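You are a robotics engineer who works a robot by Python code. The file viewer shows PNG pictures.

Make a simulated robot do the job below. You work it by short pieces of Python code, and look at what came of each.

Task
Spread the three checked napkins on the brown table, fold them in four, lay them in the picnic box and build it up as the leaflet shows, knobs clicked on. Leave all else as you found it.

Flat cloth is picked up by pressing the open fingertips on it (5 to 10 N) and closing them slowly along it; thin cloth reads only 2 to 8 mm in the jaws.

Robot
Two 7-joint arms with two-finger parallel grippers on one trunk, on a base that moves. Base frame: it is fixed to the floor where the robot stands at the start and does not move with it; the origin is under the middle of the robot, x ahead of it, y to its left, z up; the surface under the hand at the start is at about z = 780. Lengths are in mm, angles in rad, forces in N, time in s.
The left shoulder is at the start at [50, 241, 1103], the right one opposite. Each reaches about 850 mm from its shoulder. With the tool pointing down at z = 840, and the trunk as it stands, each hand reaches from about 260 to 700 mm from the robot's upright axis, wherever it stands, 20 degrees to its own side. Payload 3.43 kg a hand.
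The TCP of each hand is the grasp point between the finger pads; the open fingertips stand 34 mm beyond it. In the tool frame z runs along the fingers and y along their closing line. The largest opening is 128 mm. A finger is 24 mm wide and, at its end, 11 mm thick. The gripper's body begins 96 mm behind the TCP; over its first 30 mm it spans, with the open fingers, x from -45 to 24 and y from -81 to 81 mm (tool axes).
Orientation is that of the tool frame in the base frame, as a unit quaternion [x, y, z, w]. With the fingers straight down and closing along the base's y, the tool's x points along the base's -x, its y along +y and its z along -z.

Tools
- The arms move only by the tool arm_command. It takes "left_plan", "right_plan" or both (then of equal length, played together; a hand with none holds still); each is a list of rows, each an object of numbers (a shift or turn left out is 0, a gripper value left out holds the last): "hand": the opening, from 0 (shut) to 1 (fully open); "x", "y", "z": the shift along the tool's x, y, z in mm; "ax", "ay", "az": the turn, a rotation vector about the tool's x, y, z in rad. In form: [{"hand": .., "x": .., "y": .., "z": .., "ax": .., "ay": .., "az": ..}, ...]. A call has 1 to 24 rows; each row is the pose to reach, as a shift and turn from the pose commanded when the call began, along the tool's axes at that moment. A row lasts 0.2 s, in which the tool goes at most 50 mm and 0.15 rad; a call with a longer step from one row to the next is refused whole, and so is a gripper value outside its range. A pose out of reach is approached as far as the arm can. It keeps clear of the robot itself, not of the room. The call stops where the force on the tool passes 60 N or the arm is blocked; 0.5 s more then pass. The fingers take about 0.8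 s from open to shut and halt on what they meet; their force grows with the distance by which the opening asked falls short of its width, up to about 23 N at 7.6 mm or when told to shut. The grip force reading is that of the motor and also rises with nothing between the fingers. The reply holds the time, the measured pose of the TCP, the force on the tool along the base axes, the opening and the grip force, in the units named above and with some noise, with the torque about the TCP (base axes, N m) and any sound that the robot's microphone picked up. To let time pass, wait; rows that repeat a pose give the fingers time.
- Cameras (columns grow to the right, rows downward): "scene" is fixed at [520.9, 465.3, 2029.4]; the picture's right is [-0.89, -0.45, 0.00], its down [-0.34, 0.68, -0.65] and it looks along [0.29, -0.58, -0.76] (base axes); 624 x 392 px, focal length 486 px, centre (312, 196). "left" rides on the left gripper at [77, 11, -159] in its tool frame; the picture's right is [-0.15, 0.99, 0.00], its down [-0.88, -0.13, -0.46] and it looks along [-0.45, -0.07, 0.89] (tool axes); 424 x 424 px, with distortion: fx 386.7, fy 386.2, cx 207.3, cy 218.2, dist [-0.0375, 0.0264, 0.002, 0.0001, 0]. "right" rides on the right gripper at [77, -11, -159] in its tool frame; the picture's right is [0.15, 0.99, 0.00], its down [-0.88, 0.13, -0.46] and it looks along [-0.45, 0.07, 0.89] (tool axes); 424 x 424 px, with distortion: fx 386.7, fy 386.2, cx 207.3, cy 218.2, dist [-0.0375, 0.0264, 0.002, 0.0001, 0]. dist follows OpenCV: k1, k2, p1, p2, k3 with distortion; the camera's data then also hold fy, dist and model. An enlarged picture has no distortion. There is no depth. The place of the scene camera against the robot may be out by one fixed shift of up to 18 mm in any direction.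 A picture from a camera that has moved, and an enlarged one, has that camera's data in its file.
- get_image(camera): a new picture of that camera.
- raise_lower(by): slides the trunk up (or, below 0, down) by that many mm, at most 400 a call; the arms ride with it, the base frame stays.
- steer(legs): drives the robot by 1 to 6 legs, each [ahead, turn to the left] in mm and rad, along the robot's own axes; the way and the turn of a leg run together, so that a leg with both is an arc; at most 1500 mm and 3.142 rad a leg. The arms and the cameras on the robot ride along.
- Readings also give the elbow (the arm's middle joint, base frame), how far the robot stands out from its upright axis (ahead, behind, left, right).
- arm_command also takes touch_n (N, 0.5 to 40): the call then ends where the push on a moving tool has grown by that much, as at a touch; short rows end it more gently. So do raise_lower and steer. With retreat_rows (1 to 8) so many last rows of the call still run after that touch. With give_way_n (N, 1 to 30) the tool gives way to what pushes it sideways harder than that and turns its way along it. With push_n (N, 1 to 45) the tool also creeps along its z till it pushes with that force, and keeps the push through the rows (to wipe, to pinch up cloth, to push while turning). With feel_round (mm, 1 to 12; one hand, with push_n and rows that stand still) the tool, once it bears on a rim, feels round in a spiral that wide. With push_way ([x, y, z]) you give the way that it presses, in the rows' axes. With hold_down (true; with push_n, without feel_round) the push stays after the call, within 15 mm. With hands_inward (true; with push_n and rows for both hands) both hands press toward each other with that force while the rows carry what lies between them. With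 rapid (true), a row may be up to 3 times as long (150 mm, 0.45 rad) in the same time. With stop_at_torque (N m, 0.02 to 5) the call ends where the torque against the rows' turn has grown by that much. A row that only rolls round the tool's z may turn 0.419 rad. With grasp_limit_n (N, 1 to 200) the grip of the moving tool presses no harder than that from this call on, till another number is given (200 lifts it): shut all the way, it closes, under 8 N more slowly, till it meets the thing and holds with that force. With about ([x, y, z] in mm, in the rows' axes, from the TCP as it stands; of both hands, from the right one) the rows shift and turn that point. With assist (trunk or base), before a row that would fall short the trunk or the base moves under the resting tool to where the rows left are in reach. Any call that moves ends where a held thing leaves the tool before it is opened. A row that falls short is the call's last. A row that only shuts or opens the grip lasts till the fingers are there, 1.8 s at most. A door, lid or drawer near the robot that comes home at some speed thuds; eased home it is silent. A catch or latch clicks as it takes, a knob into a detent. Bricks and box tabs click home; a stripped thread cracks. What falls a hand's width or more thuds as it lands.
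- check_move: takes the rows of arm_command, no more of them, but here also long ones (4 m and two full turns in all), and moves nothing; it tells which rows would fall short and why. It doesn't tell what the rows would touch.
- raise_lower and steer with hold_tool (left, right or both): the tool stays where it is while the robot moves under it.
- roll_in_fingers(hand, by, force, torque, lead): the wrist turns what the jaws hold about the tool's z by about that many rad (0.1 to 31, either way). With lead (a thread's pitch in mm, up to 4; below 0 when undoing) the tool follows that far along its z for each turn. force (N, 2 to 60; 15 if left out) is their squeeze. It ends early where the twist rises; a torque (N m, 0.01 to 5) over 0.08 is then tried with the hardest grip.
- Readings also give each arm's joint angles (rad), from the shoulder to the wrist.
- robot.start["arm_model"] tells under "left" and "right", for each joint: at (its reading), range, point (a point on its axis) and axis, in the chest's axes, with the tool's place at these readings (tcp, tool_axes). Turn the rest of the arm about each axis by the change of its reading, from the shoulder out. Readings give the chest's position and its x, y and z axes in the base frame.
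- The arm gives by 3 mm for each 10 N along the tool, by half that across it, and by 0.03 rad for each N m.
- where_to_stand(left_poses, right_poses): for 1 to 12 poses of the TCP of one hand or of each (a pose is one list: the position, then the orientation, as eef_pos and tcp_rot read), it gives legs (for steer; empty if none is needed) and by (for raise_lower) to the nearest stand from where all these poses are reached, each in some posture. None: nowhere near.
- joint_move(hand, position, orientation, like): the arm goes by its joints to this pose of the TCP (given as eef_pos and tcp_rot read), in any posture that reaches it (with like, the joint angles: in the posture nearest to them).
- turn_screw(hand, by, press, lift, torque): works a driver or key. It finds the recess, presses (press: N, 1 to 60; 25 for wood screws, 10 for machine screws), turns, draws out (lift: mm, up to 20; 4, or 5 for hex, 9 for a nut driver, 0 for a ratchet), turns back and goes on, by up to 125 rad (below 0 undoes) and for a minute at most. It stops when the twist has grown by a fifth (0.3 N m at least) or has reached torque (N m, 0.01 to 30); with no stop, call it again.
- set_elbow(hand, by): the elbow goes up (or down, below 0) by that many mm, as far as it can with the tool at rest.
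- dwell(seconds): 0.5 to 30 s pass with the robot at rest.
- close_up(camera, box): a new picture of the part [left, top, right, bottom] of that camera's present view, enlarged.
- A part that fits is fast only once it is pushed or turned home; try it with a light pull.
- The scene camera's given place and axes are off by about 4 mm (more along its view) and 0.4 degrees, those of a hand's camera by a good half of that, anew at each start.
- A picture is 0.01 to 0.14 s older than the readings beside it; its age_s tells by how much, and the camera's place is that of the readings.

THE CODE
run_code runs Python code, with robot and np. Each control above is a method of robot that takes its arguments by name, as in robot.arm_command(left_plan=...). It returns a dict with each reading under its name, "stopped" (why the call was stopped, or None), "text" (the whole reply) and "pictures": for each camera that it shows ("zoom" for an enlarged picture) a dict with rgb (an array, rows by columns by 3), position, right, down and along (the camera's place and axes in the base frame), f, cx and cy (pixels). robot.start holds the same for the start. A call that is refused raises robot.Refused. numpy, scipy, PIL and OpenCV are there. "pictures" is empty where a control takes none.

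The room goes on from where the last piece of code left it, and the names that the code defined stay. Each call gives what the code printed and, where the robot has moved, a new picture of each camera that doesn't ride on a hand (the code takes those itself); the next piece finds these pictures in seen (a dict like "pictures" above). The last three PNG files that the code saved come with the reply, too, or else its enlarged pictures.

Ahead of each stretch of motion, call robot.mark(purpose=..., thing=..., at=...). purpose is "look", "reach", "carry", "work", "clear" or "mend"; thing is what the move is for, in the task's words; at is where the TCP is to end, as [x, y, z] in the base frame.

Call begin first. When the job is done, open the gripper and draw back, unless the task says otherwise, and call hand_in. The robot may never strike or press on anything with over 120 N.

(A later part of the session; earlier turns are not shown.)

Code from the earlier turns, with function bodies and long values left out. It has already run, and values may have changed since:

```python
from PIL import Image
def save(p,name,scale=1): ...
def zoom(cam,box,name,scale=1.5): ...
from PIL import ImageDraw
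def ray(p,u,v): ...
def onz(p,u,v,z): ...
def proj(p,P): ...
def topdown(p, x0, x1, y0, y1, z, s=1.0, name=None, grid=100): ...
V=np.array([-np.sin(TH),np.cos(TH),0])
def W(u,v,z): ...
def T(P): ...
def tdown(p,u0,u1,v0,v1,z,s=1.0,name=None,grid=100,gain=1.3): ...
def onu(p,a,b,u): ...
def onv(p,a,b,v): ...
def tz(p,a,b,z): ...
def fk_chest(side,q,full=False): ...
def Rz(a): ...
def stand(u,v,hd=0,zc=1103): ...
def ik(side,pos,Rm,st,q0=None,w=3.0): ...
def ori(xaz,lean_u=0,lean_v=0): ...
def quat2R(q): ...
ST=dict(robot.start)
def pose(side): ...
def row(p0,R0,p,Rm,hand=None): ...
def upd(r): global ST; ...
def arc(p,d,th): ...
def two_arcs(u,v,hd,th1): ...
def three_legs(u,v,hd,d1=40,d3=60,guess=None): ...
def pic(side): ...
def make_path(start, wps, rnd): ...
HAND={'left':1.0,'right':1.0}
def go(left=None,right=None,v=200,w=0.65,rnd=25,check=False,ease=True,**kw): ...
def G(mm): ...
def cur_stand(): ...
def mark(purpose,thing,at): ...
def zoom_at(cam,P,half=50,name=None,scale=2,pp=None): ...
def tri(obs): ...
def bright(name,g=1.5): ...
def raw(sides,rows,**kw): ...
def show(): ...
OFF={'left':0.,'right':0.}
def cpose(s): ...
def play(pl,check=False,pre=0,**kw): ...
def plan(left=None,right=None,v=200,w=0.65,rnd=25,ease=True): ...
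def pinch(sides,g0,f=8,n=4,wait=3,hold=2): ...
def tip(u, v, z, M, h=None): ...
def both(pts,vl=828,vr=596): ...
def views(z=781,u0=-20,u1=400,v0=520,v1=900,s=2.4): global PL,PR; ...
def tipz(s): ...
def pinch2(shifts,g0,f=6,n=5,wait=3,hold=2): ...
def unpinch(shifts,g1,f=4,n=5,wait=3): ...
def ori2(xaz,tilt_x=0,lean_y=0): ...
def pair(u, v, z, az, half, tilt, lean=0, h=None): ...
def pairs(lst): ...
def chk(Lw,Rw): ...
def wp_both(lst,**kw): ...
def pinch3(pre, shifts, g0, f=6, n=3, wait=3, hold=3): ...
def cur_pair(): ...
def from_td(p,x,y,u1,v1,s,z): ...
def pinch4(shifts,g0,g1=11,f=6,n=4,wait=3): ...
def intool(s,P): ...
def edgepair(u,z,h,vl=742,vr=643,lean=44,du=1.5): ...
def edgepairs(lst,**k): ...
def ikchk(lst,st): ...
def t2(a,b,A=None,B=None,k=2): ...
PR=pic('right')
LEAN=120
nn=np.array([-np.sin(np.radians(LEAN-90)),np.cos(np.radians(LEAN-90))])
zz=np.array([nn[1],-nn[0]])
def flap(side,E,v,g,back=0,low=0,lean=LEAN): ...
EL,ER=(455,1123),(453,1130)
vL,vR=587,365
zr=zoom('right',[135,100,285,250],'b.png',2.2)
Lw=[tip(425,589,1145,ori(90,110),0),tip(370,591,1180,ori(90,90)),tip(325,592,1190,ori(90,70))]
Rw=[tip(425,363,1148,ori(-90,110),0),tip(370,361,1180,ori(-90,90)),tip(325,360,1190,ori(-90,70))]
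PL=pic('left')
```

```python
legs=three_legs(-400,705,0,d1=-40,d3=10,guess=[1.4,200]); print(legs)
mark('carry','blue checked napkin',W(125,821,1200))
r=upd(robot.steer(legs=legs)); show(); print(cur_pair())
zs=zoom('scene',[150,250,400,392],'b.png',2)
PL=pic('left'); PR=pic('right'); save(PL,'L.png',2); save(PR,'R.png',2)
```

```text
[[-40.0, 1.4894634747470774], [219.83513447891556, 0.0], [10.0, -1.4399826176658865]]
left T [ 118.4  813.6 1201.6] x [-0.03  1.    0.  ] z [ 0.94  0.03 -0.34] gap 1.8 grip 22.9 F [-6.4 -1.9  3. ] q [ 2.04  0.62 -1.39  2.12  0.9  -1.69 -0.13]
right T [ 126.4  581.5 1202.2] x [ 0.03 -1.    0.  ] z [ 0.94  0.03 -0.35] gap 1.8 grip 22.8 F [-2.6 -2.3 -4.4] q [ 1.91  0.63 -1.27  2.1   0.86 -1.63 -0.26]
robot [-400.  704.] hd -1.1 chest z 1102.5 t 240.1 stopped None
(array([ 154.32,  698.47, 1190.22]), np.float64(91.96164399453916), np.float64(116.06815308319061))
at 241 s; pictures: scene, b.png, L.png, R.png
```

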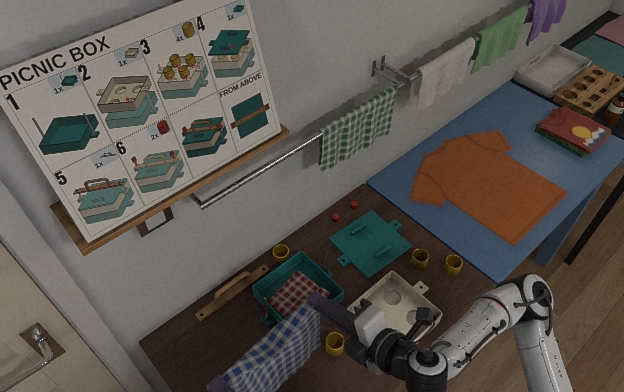

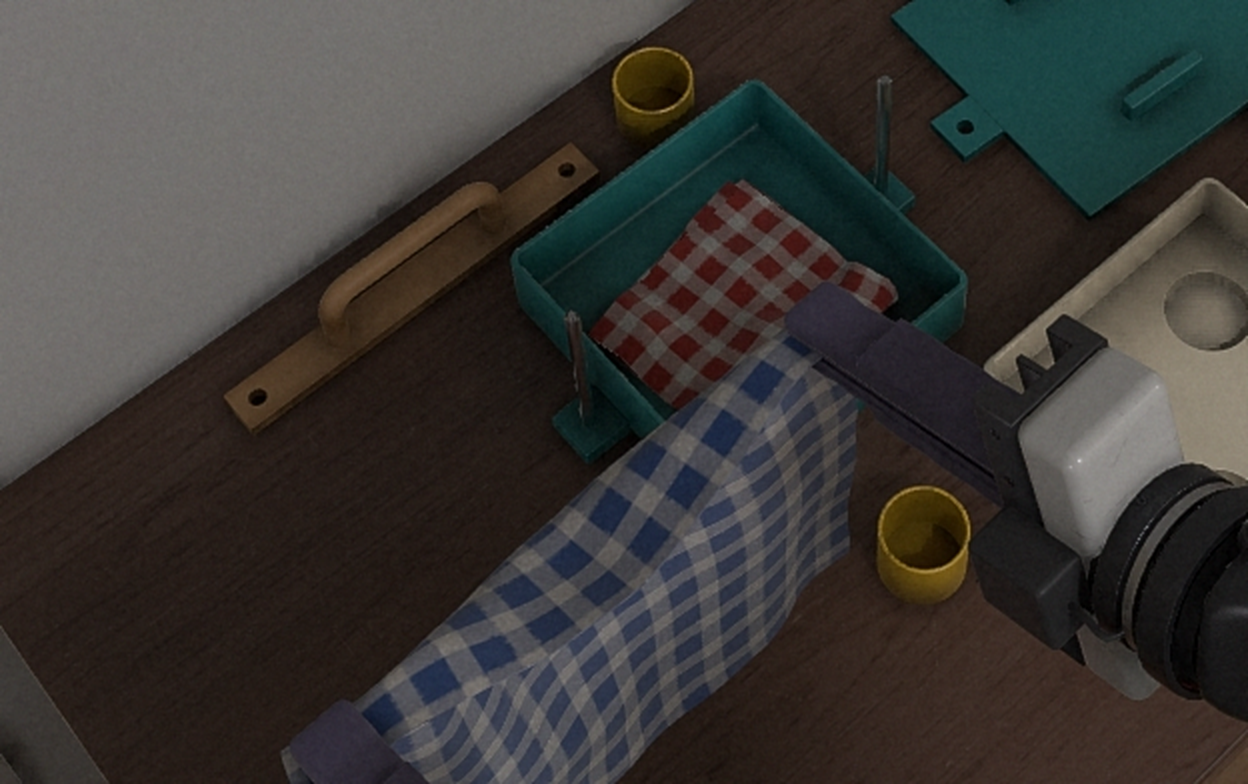

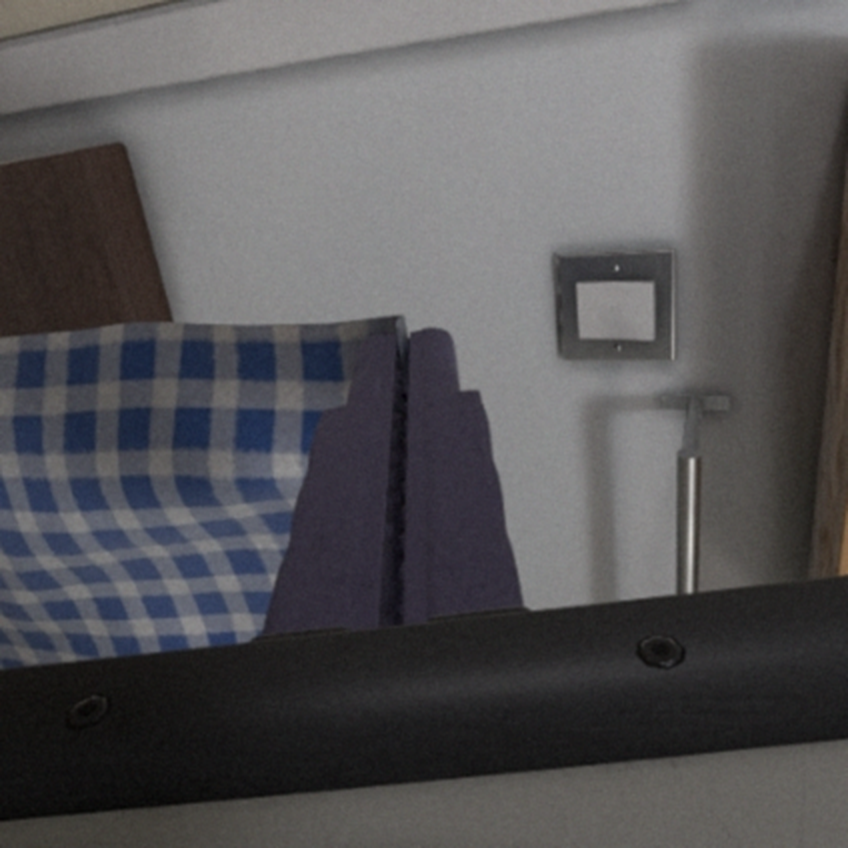

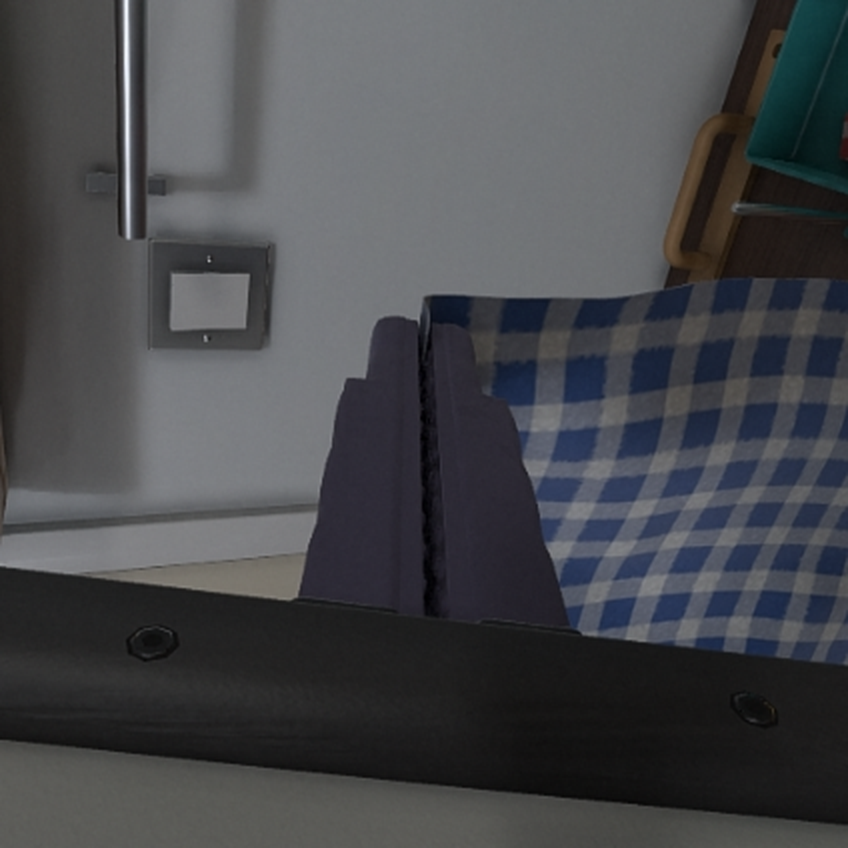

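```python
mark('work','blue checked napkin',W(335,842,1090))
lst=[(250,722,1130,90,118,0,55,0),(360,722,1062,90,119.5,0,45,0)]
print(chk(*pairs(lst+[(270,722,990,90,119.5,0,38,0),(55,722,793,90,119.5,0,35,0)])))
wp_both(lst,v=[130,110],rnd=15); show()
zs=zoom('scene',[120,230,370,392],'b.png',2)
PL=pic('left'); PR=pic('right'); save(PL,'L.png',2); save(PR,'R.png',2); bright('R.png')
```

```text
every row is in reach
left T [ 335.8  841.4 1086.2] x [-0.  1.  0.] z [ 0.71  0.   -0.71] gap 1.8 grip 22.9 F [-2.7 -1.6  1.5] q [ 1.79  0.35 -1.45  1.06  1.12 -1.26 -0.81]
right T [ 336.1  601.9 1085.2] x [-0. -1. -0.] z [ 0.7  -0.   -0.71] gap 1.8 grip 23.0 F [-3.2 -0.3 -2.8] q [ 1.74  0.17 -1.34  0.92  1.02 -1.3  -0.83]
robot [-400.  704.] hd -1.1 chest z 1102.2 t 244.5 stopped None
at 245 s; pictures: scene, b.png, L.png, R.png
```

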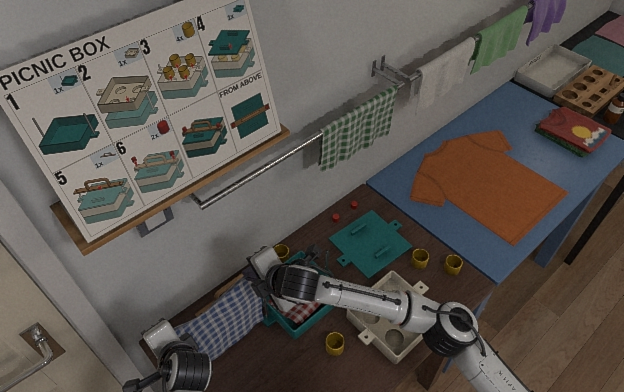

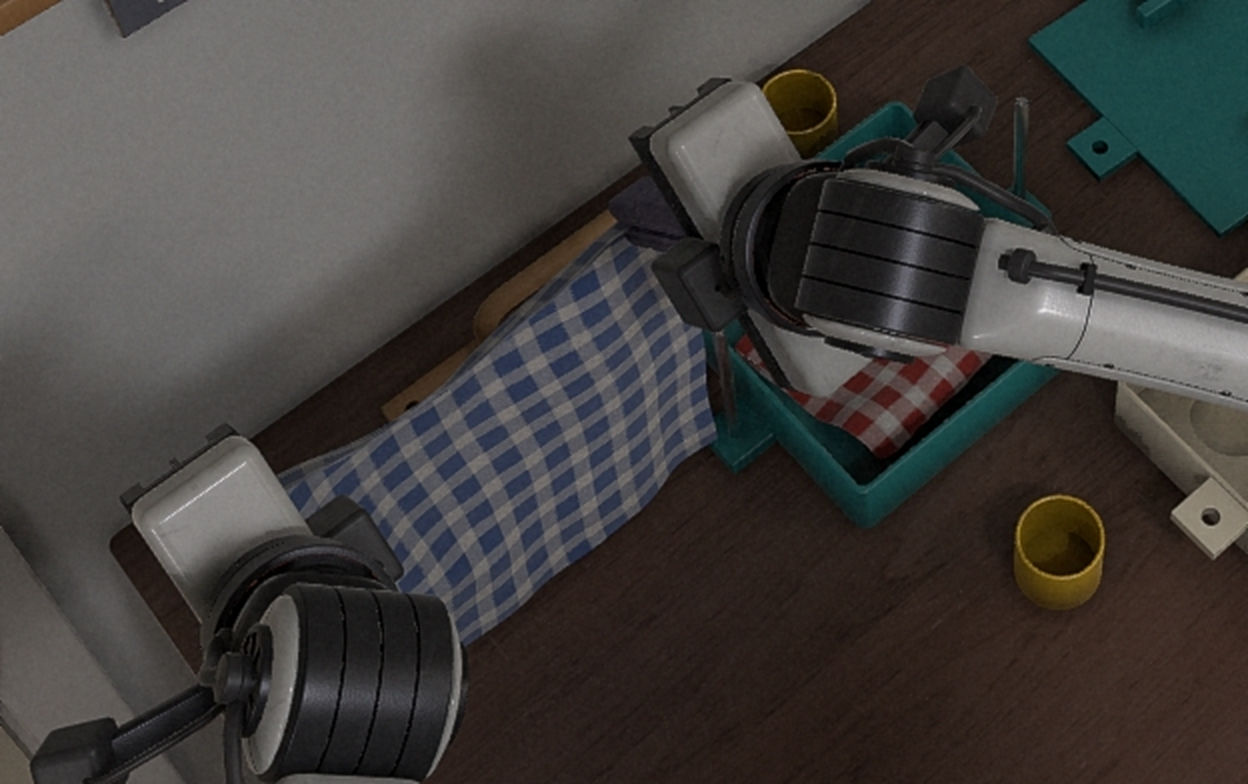

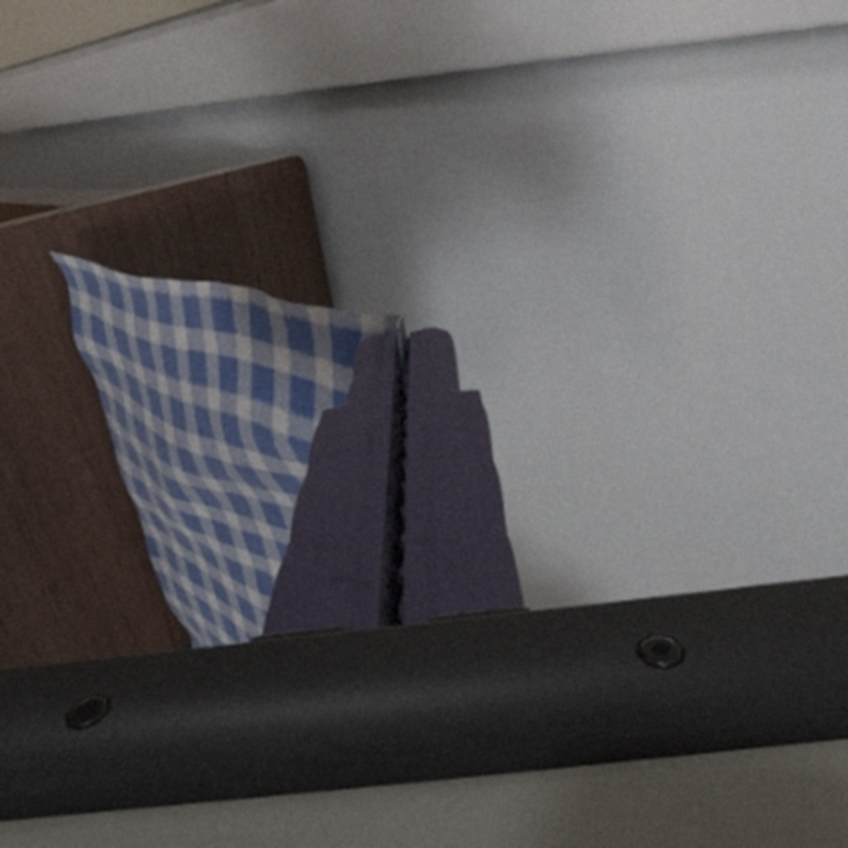

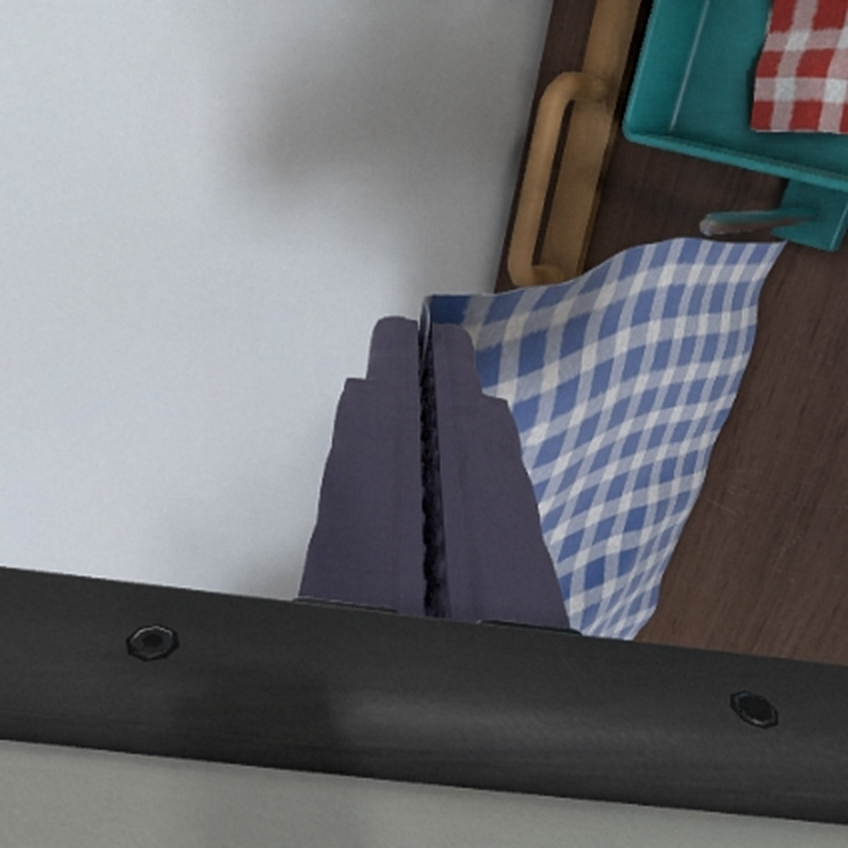

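```python
mark('work','blue checked napkin',W(26,843,821))
wp_both([(270,722,1005,90,120.5,0,40,0),(100,722,835,90,121,0,36,0),(46,722,794,90,121,0,35,0)],v=[130,150,100],rnd=15); show()
PL=pic('left'); PR=pic('right'); save(PL,'L.png',2); save(PR,'R.png',2); bright('R.png'); bright('L.png')
zs=zoom('scene',[150,290,380,392],'b.png',2)
```

```text
left T [ 25.9 843.5 823.2] x [-0.  1. -0.] z [ 0.57 -0.   -0.82] gap 1.8 grip 23.2 F [-1.9 -4.5  0.8] q [ 1.38  0.78 -1.73  2.35  0.66 -1.51  0.11]
right T [ 26.7 601.4 821.4] x [-0. -1. -0.] z [ 0.58  0.   -0.82] gap 1.8 grip 23.0 F [-1.5 -1.4 -2.3] q [ 1.31  0.58 -1.65  2.26  0.64 -1.6   0.1 ]
robot [-400.  704.] hd -1.1 chest z 1102.3 t 249.4 stopped None
at 249 s; pictures: scene, R.png, L.png, b.png
```

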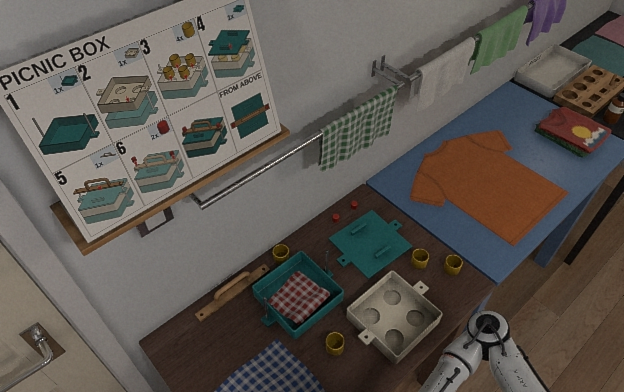

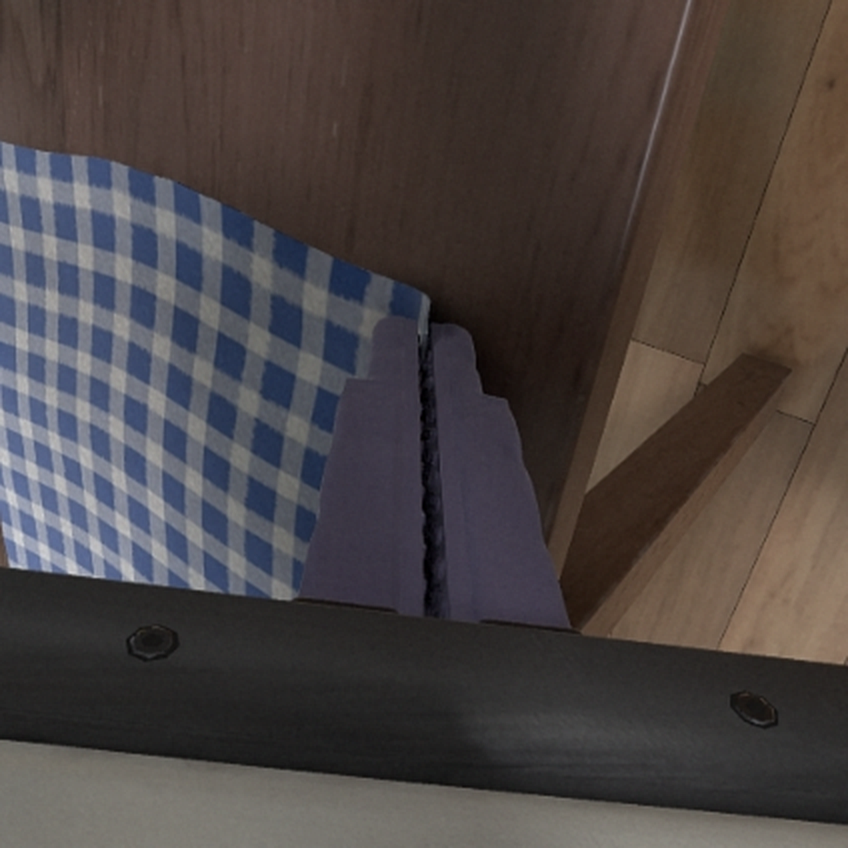

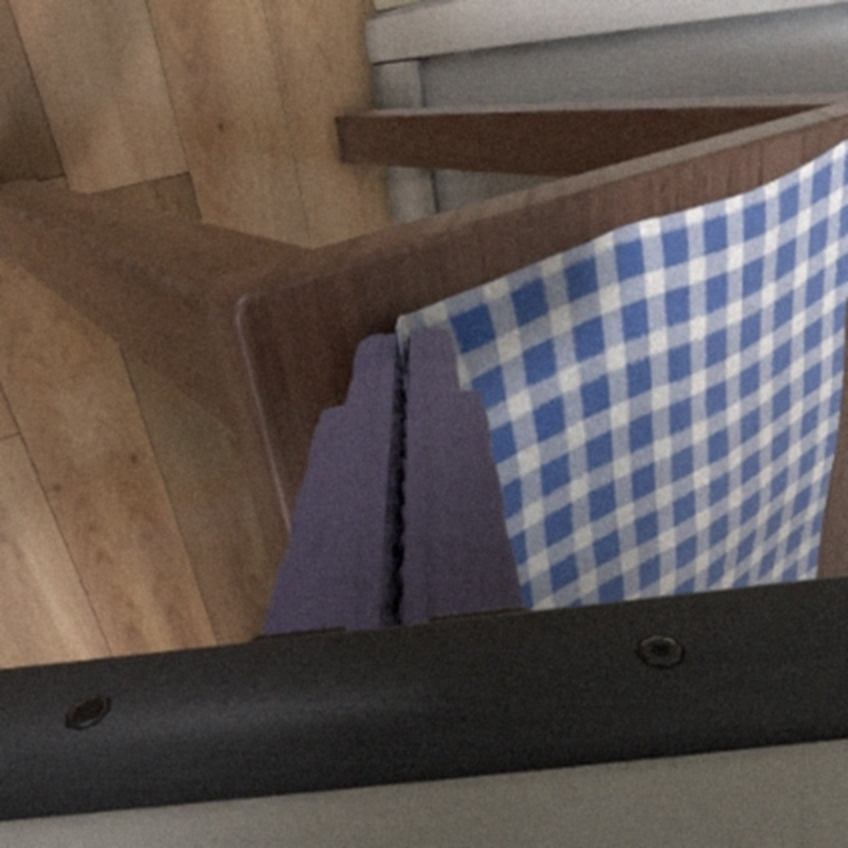

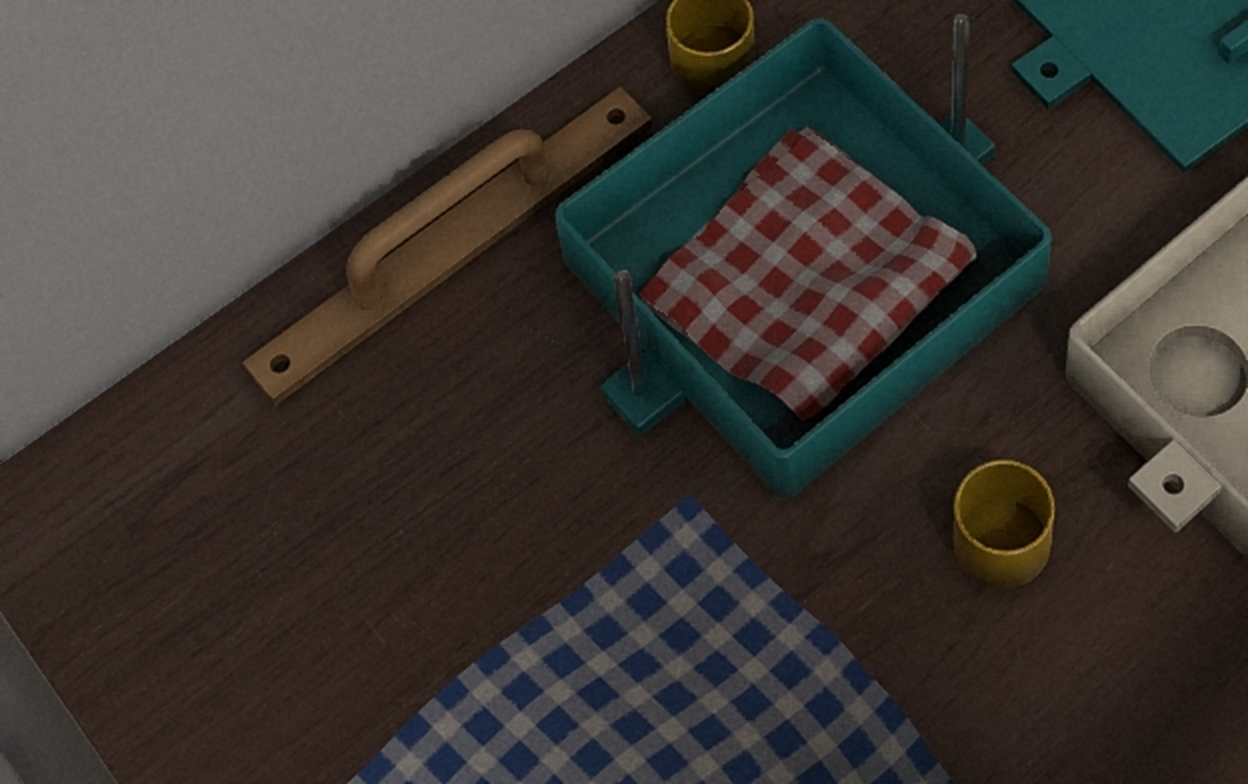

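```python
show()
print(cur_pair(), HAND, OFF)
```

```text
left T [ 25.9 843.5 823.2] x [-0.  1. -0.] z [ 0.57 -0.   -0.82] gap 1.8 grip 23.2 F [-1.9 -4.5  0.8] q [ 1.38  0.78 -1.73  2.35  0.66 -1.51  0.11]
right T [ 26.7 601.4 821.4] x [-0. -1. -0.] z [ 0.58  0.   -0.82] gap 1.8 grip 23.0 F [-1.5 -1.4 -2.3] q [ 1.31  0.58 -1.65  2.26  0.64 -1.6   0.1 ]
robot [-400.  704.] hd -1.1 chest z 1102.3 t 249.4 stopped None
(array([ 45.9 , 722.44, 794.49]), np.float64(90.21781591491043), np.float64(120.98211139318869)) {'left': 0.0, 'right': 0.0} {'left': 0.0, 'right': 0.0}
at 249 s; pictures: none, as the robot has not moved
```

```python
mark('clear','blue napkin',W(160,722,985))
r=wp_both([(43,722,797,90,121,0,35,G(20)),(24,722,812,90,121,0,35,G(32)),(18,722,845,90,121,0,18,G(44)),(160,722,950,90,121,0,0,G(44))],v=[40,90,160,220],rnd=15)
show(); views()
```

```text
left T [160.6 842.2 983.9] x [ 0.  1. -0.] z [-0. -0. -1.] gap 44.0 grip 0.1 F [-0.6 -2.4  0.5] q [ 1.71  0.39 -1.42  1.17  1.62 -1.81 -0.77]
right T [160.2 601.2 984.6] x [ 0. -1. -0.] z [-0.  0. -1.] gap 44.2 grip 0.1 F [-0.6 -1.  -0.6] q [ 1.66  0.22 -1.3   1.05  1.5  -1.87 -0.76]
robot [-400.  704.] hd -1.1 chest z 1103.4 t 252.0 stopped None
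at 252 s; pictures: scene, a.png, b.png
```

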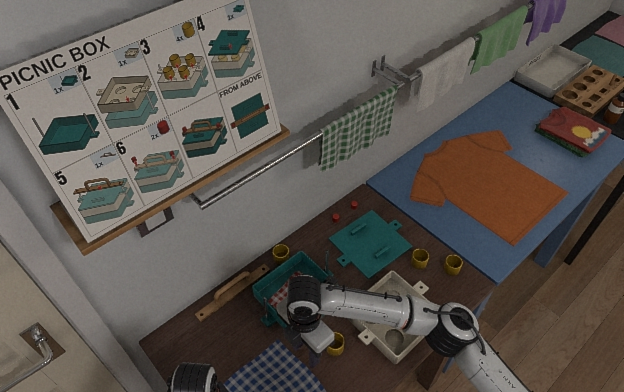

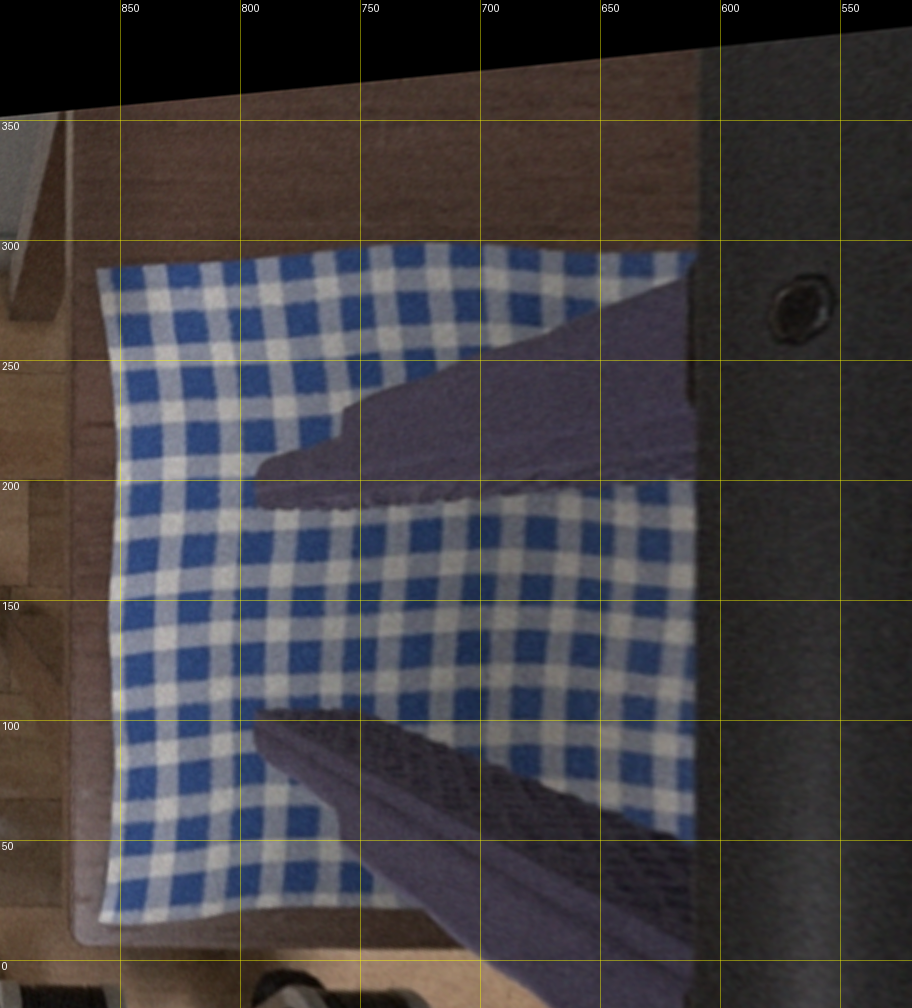

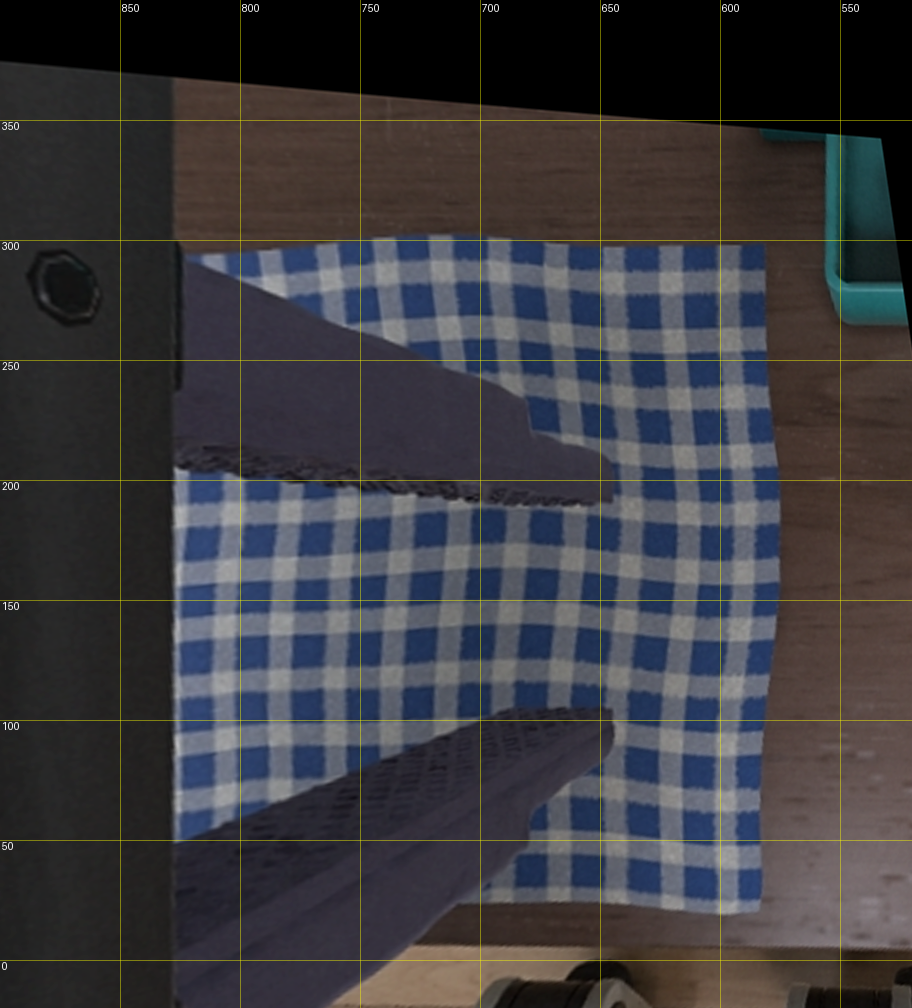

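```python
mark('reach','blue napkin',W(155.5,715.5,817))
r=wp_both([(155.5,716,830,91.2,123.5,0,0,G(44)),(155.5,716,784,91.2,123.5,0,0,G(44))],v=[200,100],rnd=15)
show()
mark('work','blue napkin',W(155.5,715.5,816))
def pinch5(shifts,g0,g1=9,f=5.5,n=4,wait=2):
    args={}
    for s in shifts:
        p0,R0=pose(s); dl=R0.T@np.asarray(shifts[s],float)
        mk=lambda d,**k: dict(x=float(d[0]),y=float(d[1]),z=float(d[2]),**k)
        rows=[mk(np.zeros(3)) for i in range(wait)]
        for i in range(n):
            k=(i+1)/n; rows.append(mk(dl*k,hand=G(g0+(g1-g0)*k)))
        args[s+'_plan']=rows
    r=upd(robot.arm_command(**args,push_n=f))
    if r['stopped']: print('STOPPED',r['stopped'])
    print({s:(ST[s+'_finger_gap'],round(ST[s+'_wrist_force'][2],1),round(tipz(s),1)) for s in shifts})
    r=raw(list(shifts),[{'hand':0.0,'z':-0.7},{'hand':0.0,'z':-1.4}])
    for s in shifts: OFF[s]=max(0,0.4*f-1.4)
    return r
r=pinch5({'left':0.8*V,'right':-0.8*V},44,wait=3)
show()
PL=pic('left'); PR=pic('right'); save(PL,'a.png',2); save(PR,'b.png',2)
```

```text
left T [152.6 839.9 817.7] x [-0.02  1.   -0.  ] z [ 0. -0. -1.] gap 44.0 grip 0.0 F [ 0.3 -1.   0.2] q [ 1.44  0.45 -1.52  1.29  1.46 -1.52 -0.69]
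right T [158.6 592.2 817.7] x [ 0.02 -1.    0.01] z [ 0.   -0.01 -1.  ] gap 44.2 grip 0.1 F [-0.4  0.4 -0.8] q [ 1.38  0.29 -1.41  1.15  1.35 -1.6  -0.76]
robot [-400.  704.] hd -1.1 chest z 1104.8 t 254.2 stopped None
{'left': (7.8, 5.5, np.float64(782.0)), 'right': (8.4, 4.5, np.float64(781.6))}
left T [152.9 840.1 816. ] x [-0.02  1.    0.  ] z [-0.  0. -1.] gap 2.2 grip 15.0 F [ 0.  -0.9  4.7] q [ 1.44  0.44 -1.52  1.28  1.46 -1.53 -0.7 ]
right T [158.3 592.4 815.7] x [ 0.02 -1.    0.  ] z [ 0.01 -0.   -1.  ] gap 2.2 grip 13.1 F [-0.1  1.1  2.8] q [ 1.37  0.29 -1.4   1.16  1.35 -1.59 -0.76]
robot [-400.  704.] hd -1.1 chest z 1104.8 t 258.1 stopped None
at 258 s; pictures: scene, a.png, b.png
```

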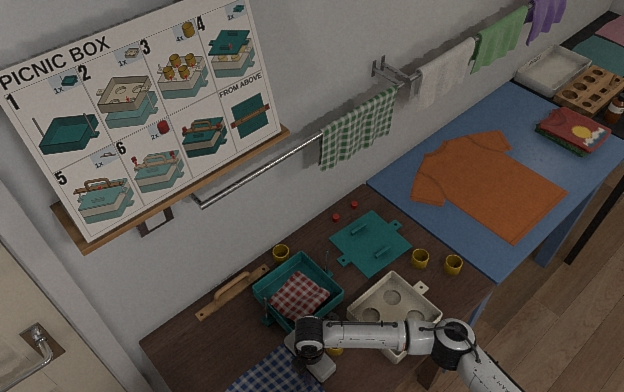

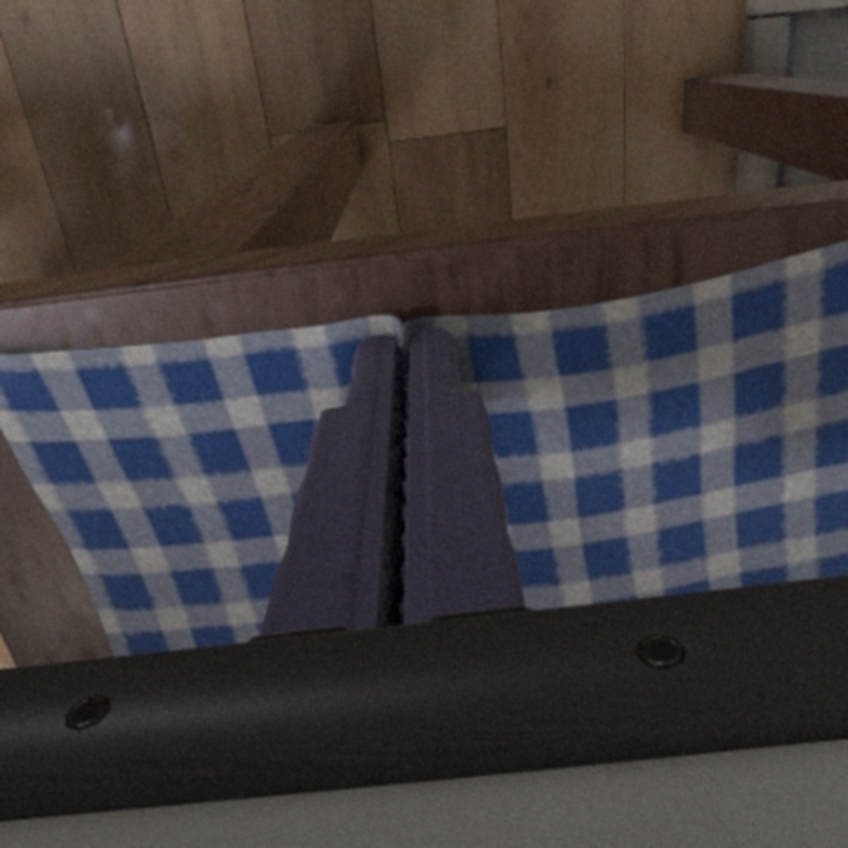

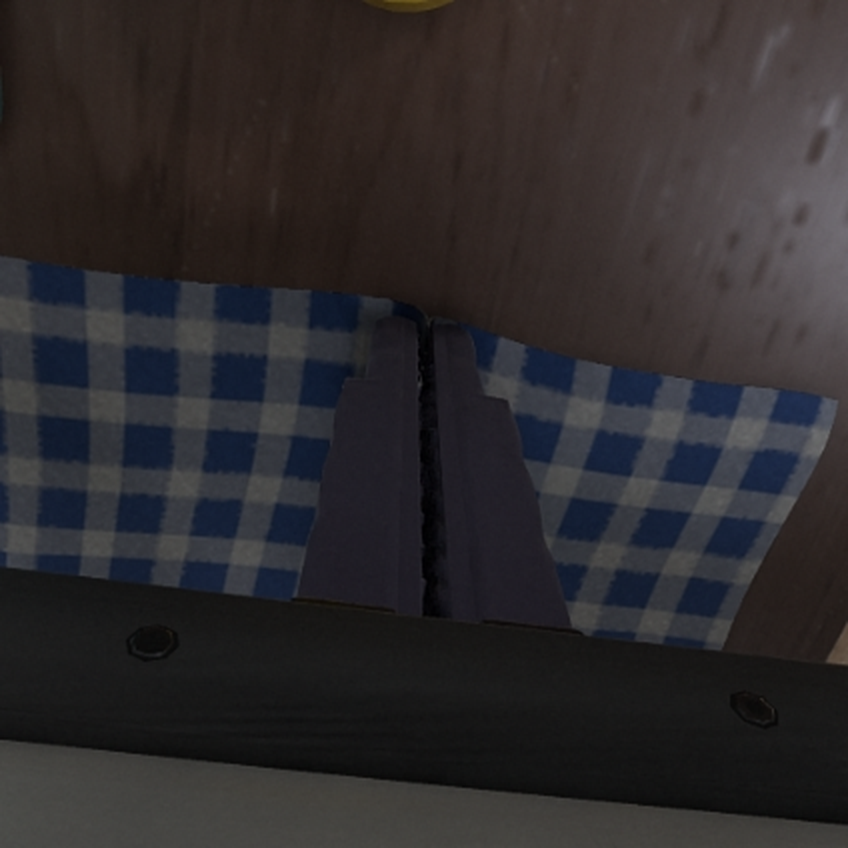

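```python
mark('work','blue napkin',W(200,716,956))
r=wp_both([(157,716,810,91,123.5,0,0,0),(175,716,880,90.5,123,0,0,0),(200,716,922,90,122.5,0,6,0)],v=[70,140,140],rnd=20)
show()
PL=pic('left'); PR=pic('right'); save(PL,'a.png',2); save(PR,'b.png',2)
zs=zoom_at('scene',W(200,650,850),60,'c.png',1.5)
```

```text
left T [196.2 839.7 955.3] x [-0.01  1.    0.  ] z [ 0.1   0.   -0.99] gap 2.2 grip 14.9 F [-0.3 -0.4  0. ] q [ 1.65  0.38 -1.41  1.14  1.48 -1.7  -0.79]
right T [197.1 593.2 953.6] x [ 0. -1.  0.] z [ 0.1 -0.  -1. ] gap 2.2 grip 12.1 F [-0.6  0.5  0.2] q [ 1.59  0.22 -1.3   1.01  1.37 -1.75 -0.82]
robot [-400.  704.] hd -1.1 chest z 1104.8 t 260.7 stopped None
at 261 s; pictures: scene, a.png, b.png, c.png
```

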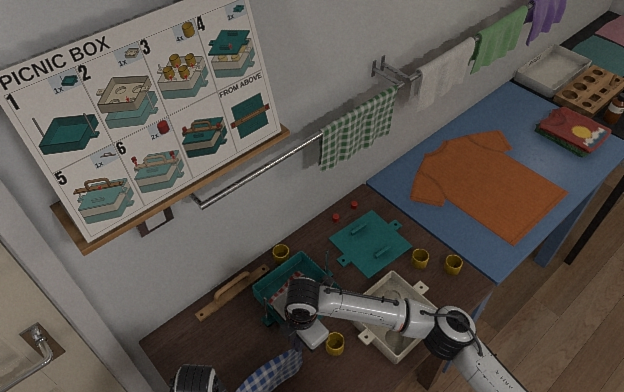

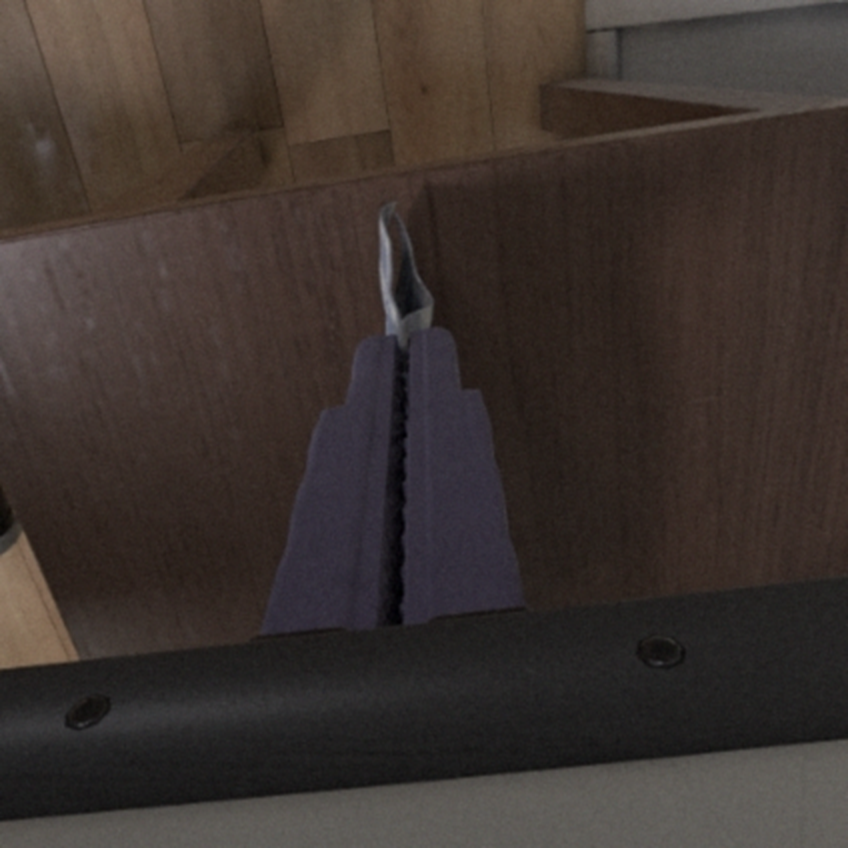

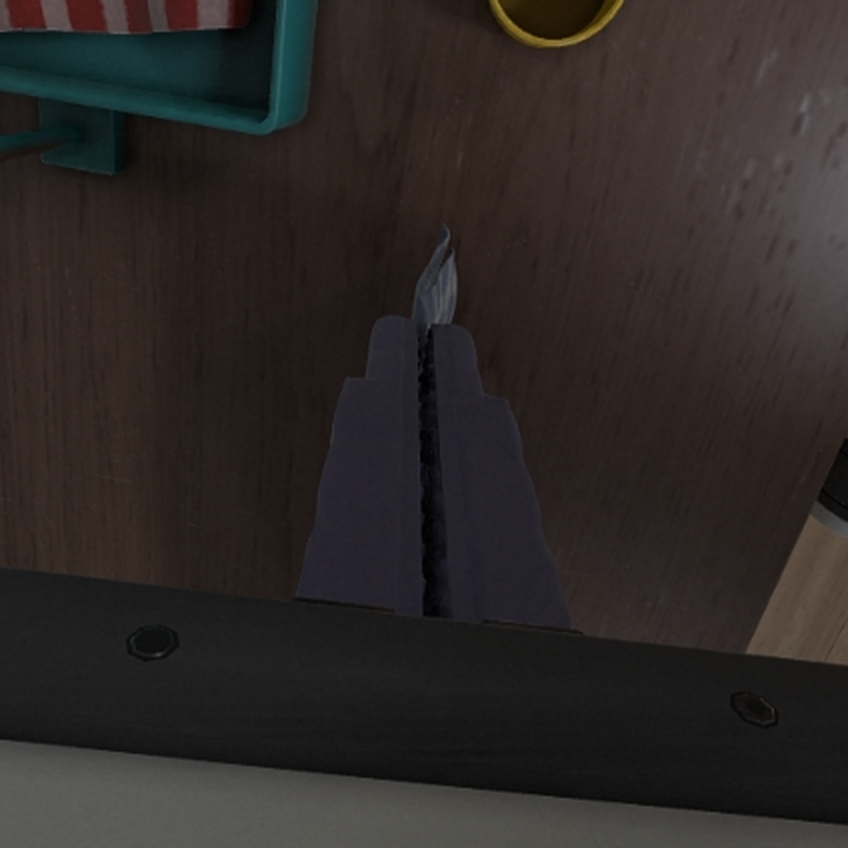

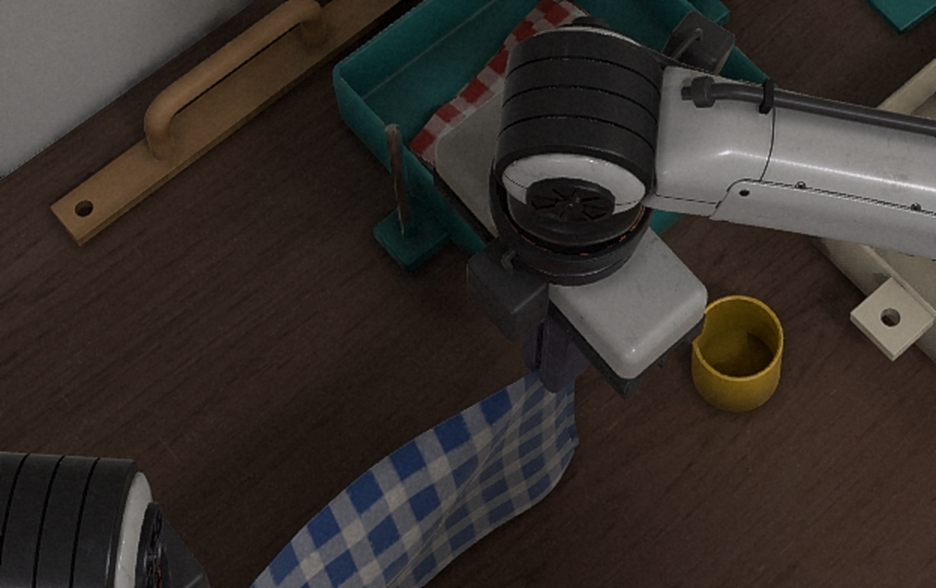

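```python
ps=pic('scene')
zs=robot.close_up(camera='scene',box=[215,322,325,392])['pictures']['zoom']
im=Image.fromarray(np.clip(np.asarray(zs['rgb'])*1.5,0,255).astype(np.uint8)); k=1.6
im=im.resize((int(im.width*k),int(im.height*k)),Image.LANCZOS); d=ImageDraw.Draw(im)
for z_,c in((938,'red'),(920,'orange'),(802,'cyan')):
    a=proj(zs,W(200,580,z_))*k; b=proj(zs,W(200,853,z_))*k; d.line([tuple(a),tuple(b)],fill=c)
im.save('c.png')
za=zoom('left',[150,70,270,190],'a.png',1.5); zb=zoom('right',[155,80,275,200],'b.png',1.5); bright('b.png',2)
```

```text
at 261 s; pictures: c.png, a.png, b.png
```

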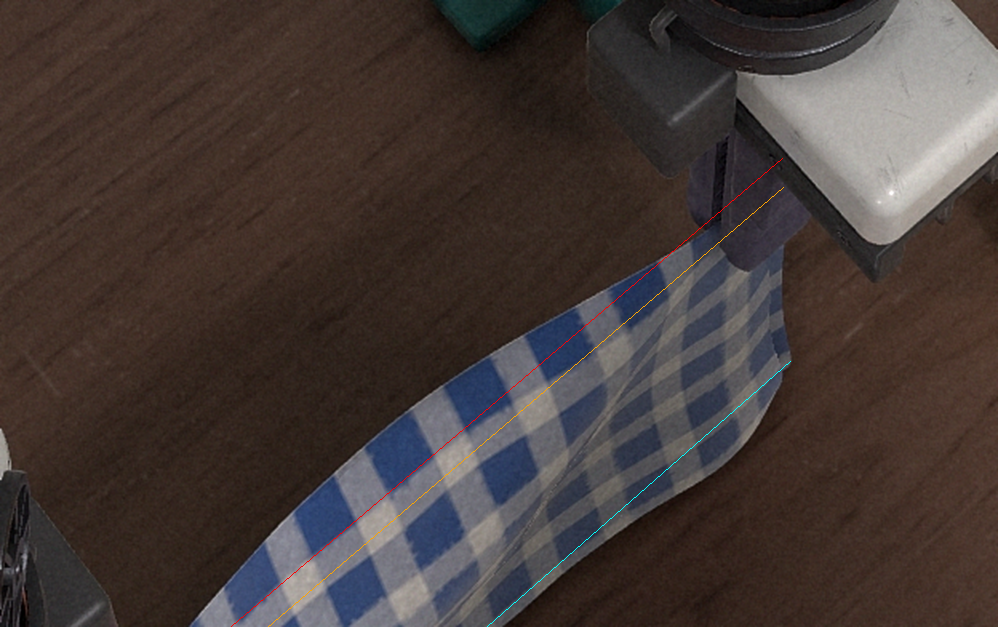

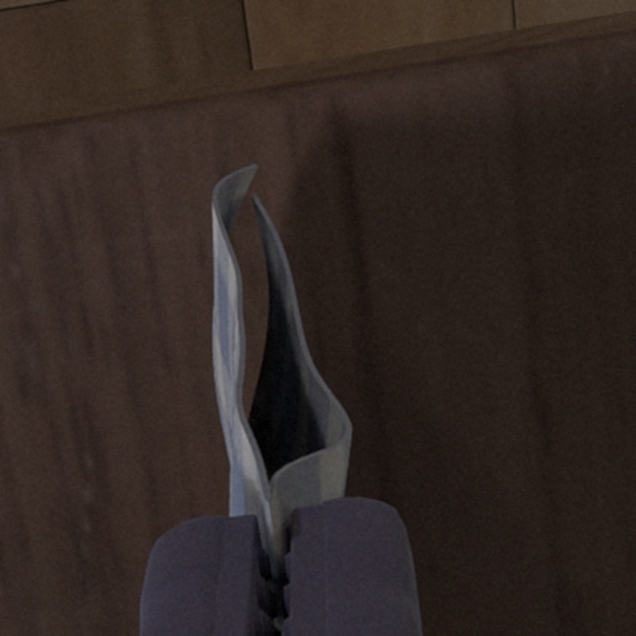

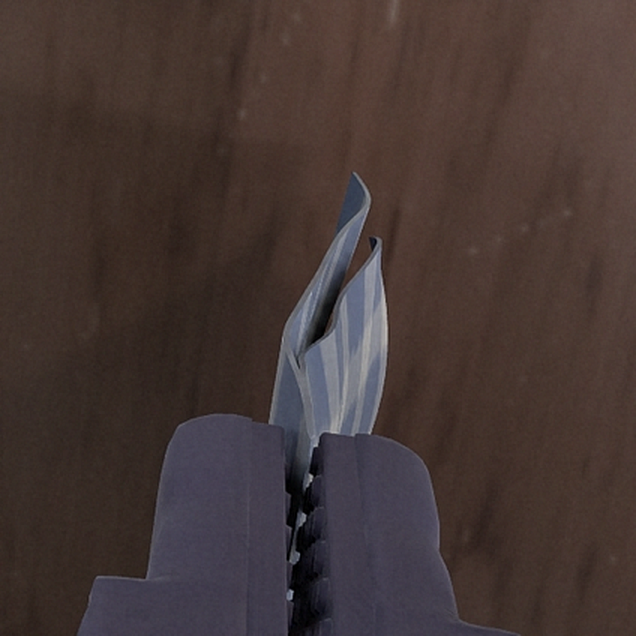

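```python
r=wp_both([(195,716,915,90,126,0,8,0)],v=50)
show()
def scene_line(u,z0,v0,v1,box=[215,322,325,392],k=1.6):
    zs=robot.close_up(camera='scene',box=box)['pictures']['zoom']
    im=Image.fromarray(np.clip(np.asarray(zs['rgb'])*1.5,0,255).astype(np.uint8))
    im=im.resize((int(im.width*k),int(im.height*k)),Image.LANCZOS); d=ImageDraw.Draw(im)
    for z_,c in((z0+17,'red'),(z0,'orange'),(z0-118,'cyan')):
        a=proj(zs,W(u,v0,z_))*k; b=proj(zs,W(u,v1,z_))*k; d.line([tuple(a),tuple(b)],fill=c)
    im.save('c.png')
scene_line(195,914,580,853)
za=zoom('left',[150,70,270,190],'a.png',1.2); zb=zoom('right',[155,80,275,200],'b.png',1.2); bright('b.png',2)
```

```text
left T [190.4 841.7 948.4] x [ 0.  1. -0.] z [ 0.14 -0.   -0.99] gap 2.2 grip 15.1 F [-0.2 -2.   1.8] q [ 1.65  0.43 -1.44  1.23  1.49 -1.65 -0.76]
right T [190.5 590.1 948.2] x [ 0. -1. -0.] z [ 0.14  0.   -0.99] gap 2.2 grip 12.6 F [-1.6  0.3  0.2] q [ 1.59  0.28 -1.33  1.14  1.38 -1.71 -0.76]
robot [-400.  704.] hd -1.1 chest z 1102.2 t 261.6 stopped None
at 262 s; pictures: scene, c.png, a.png, b.png
```

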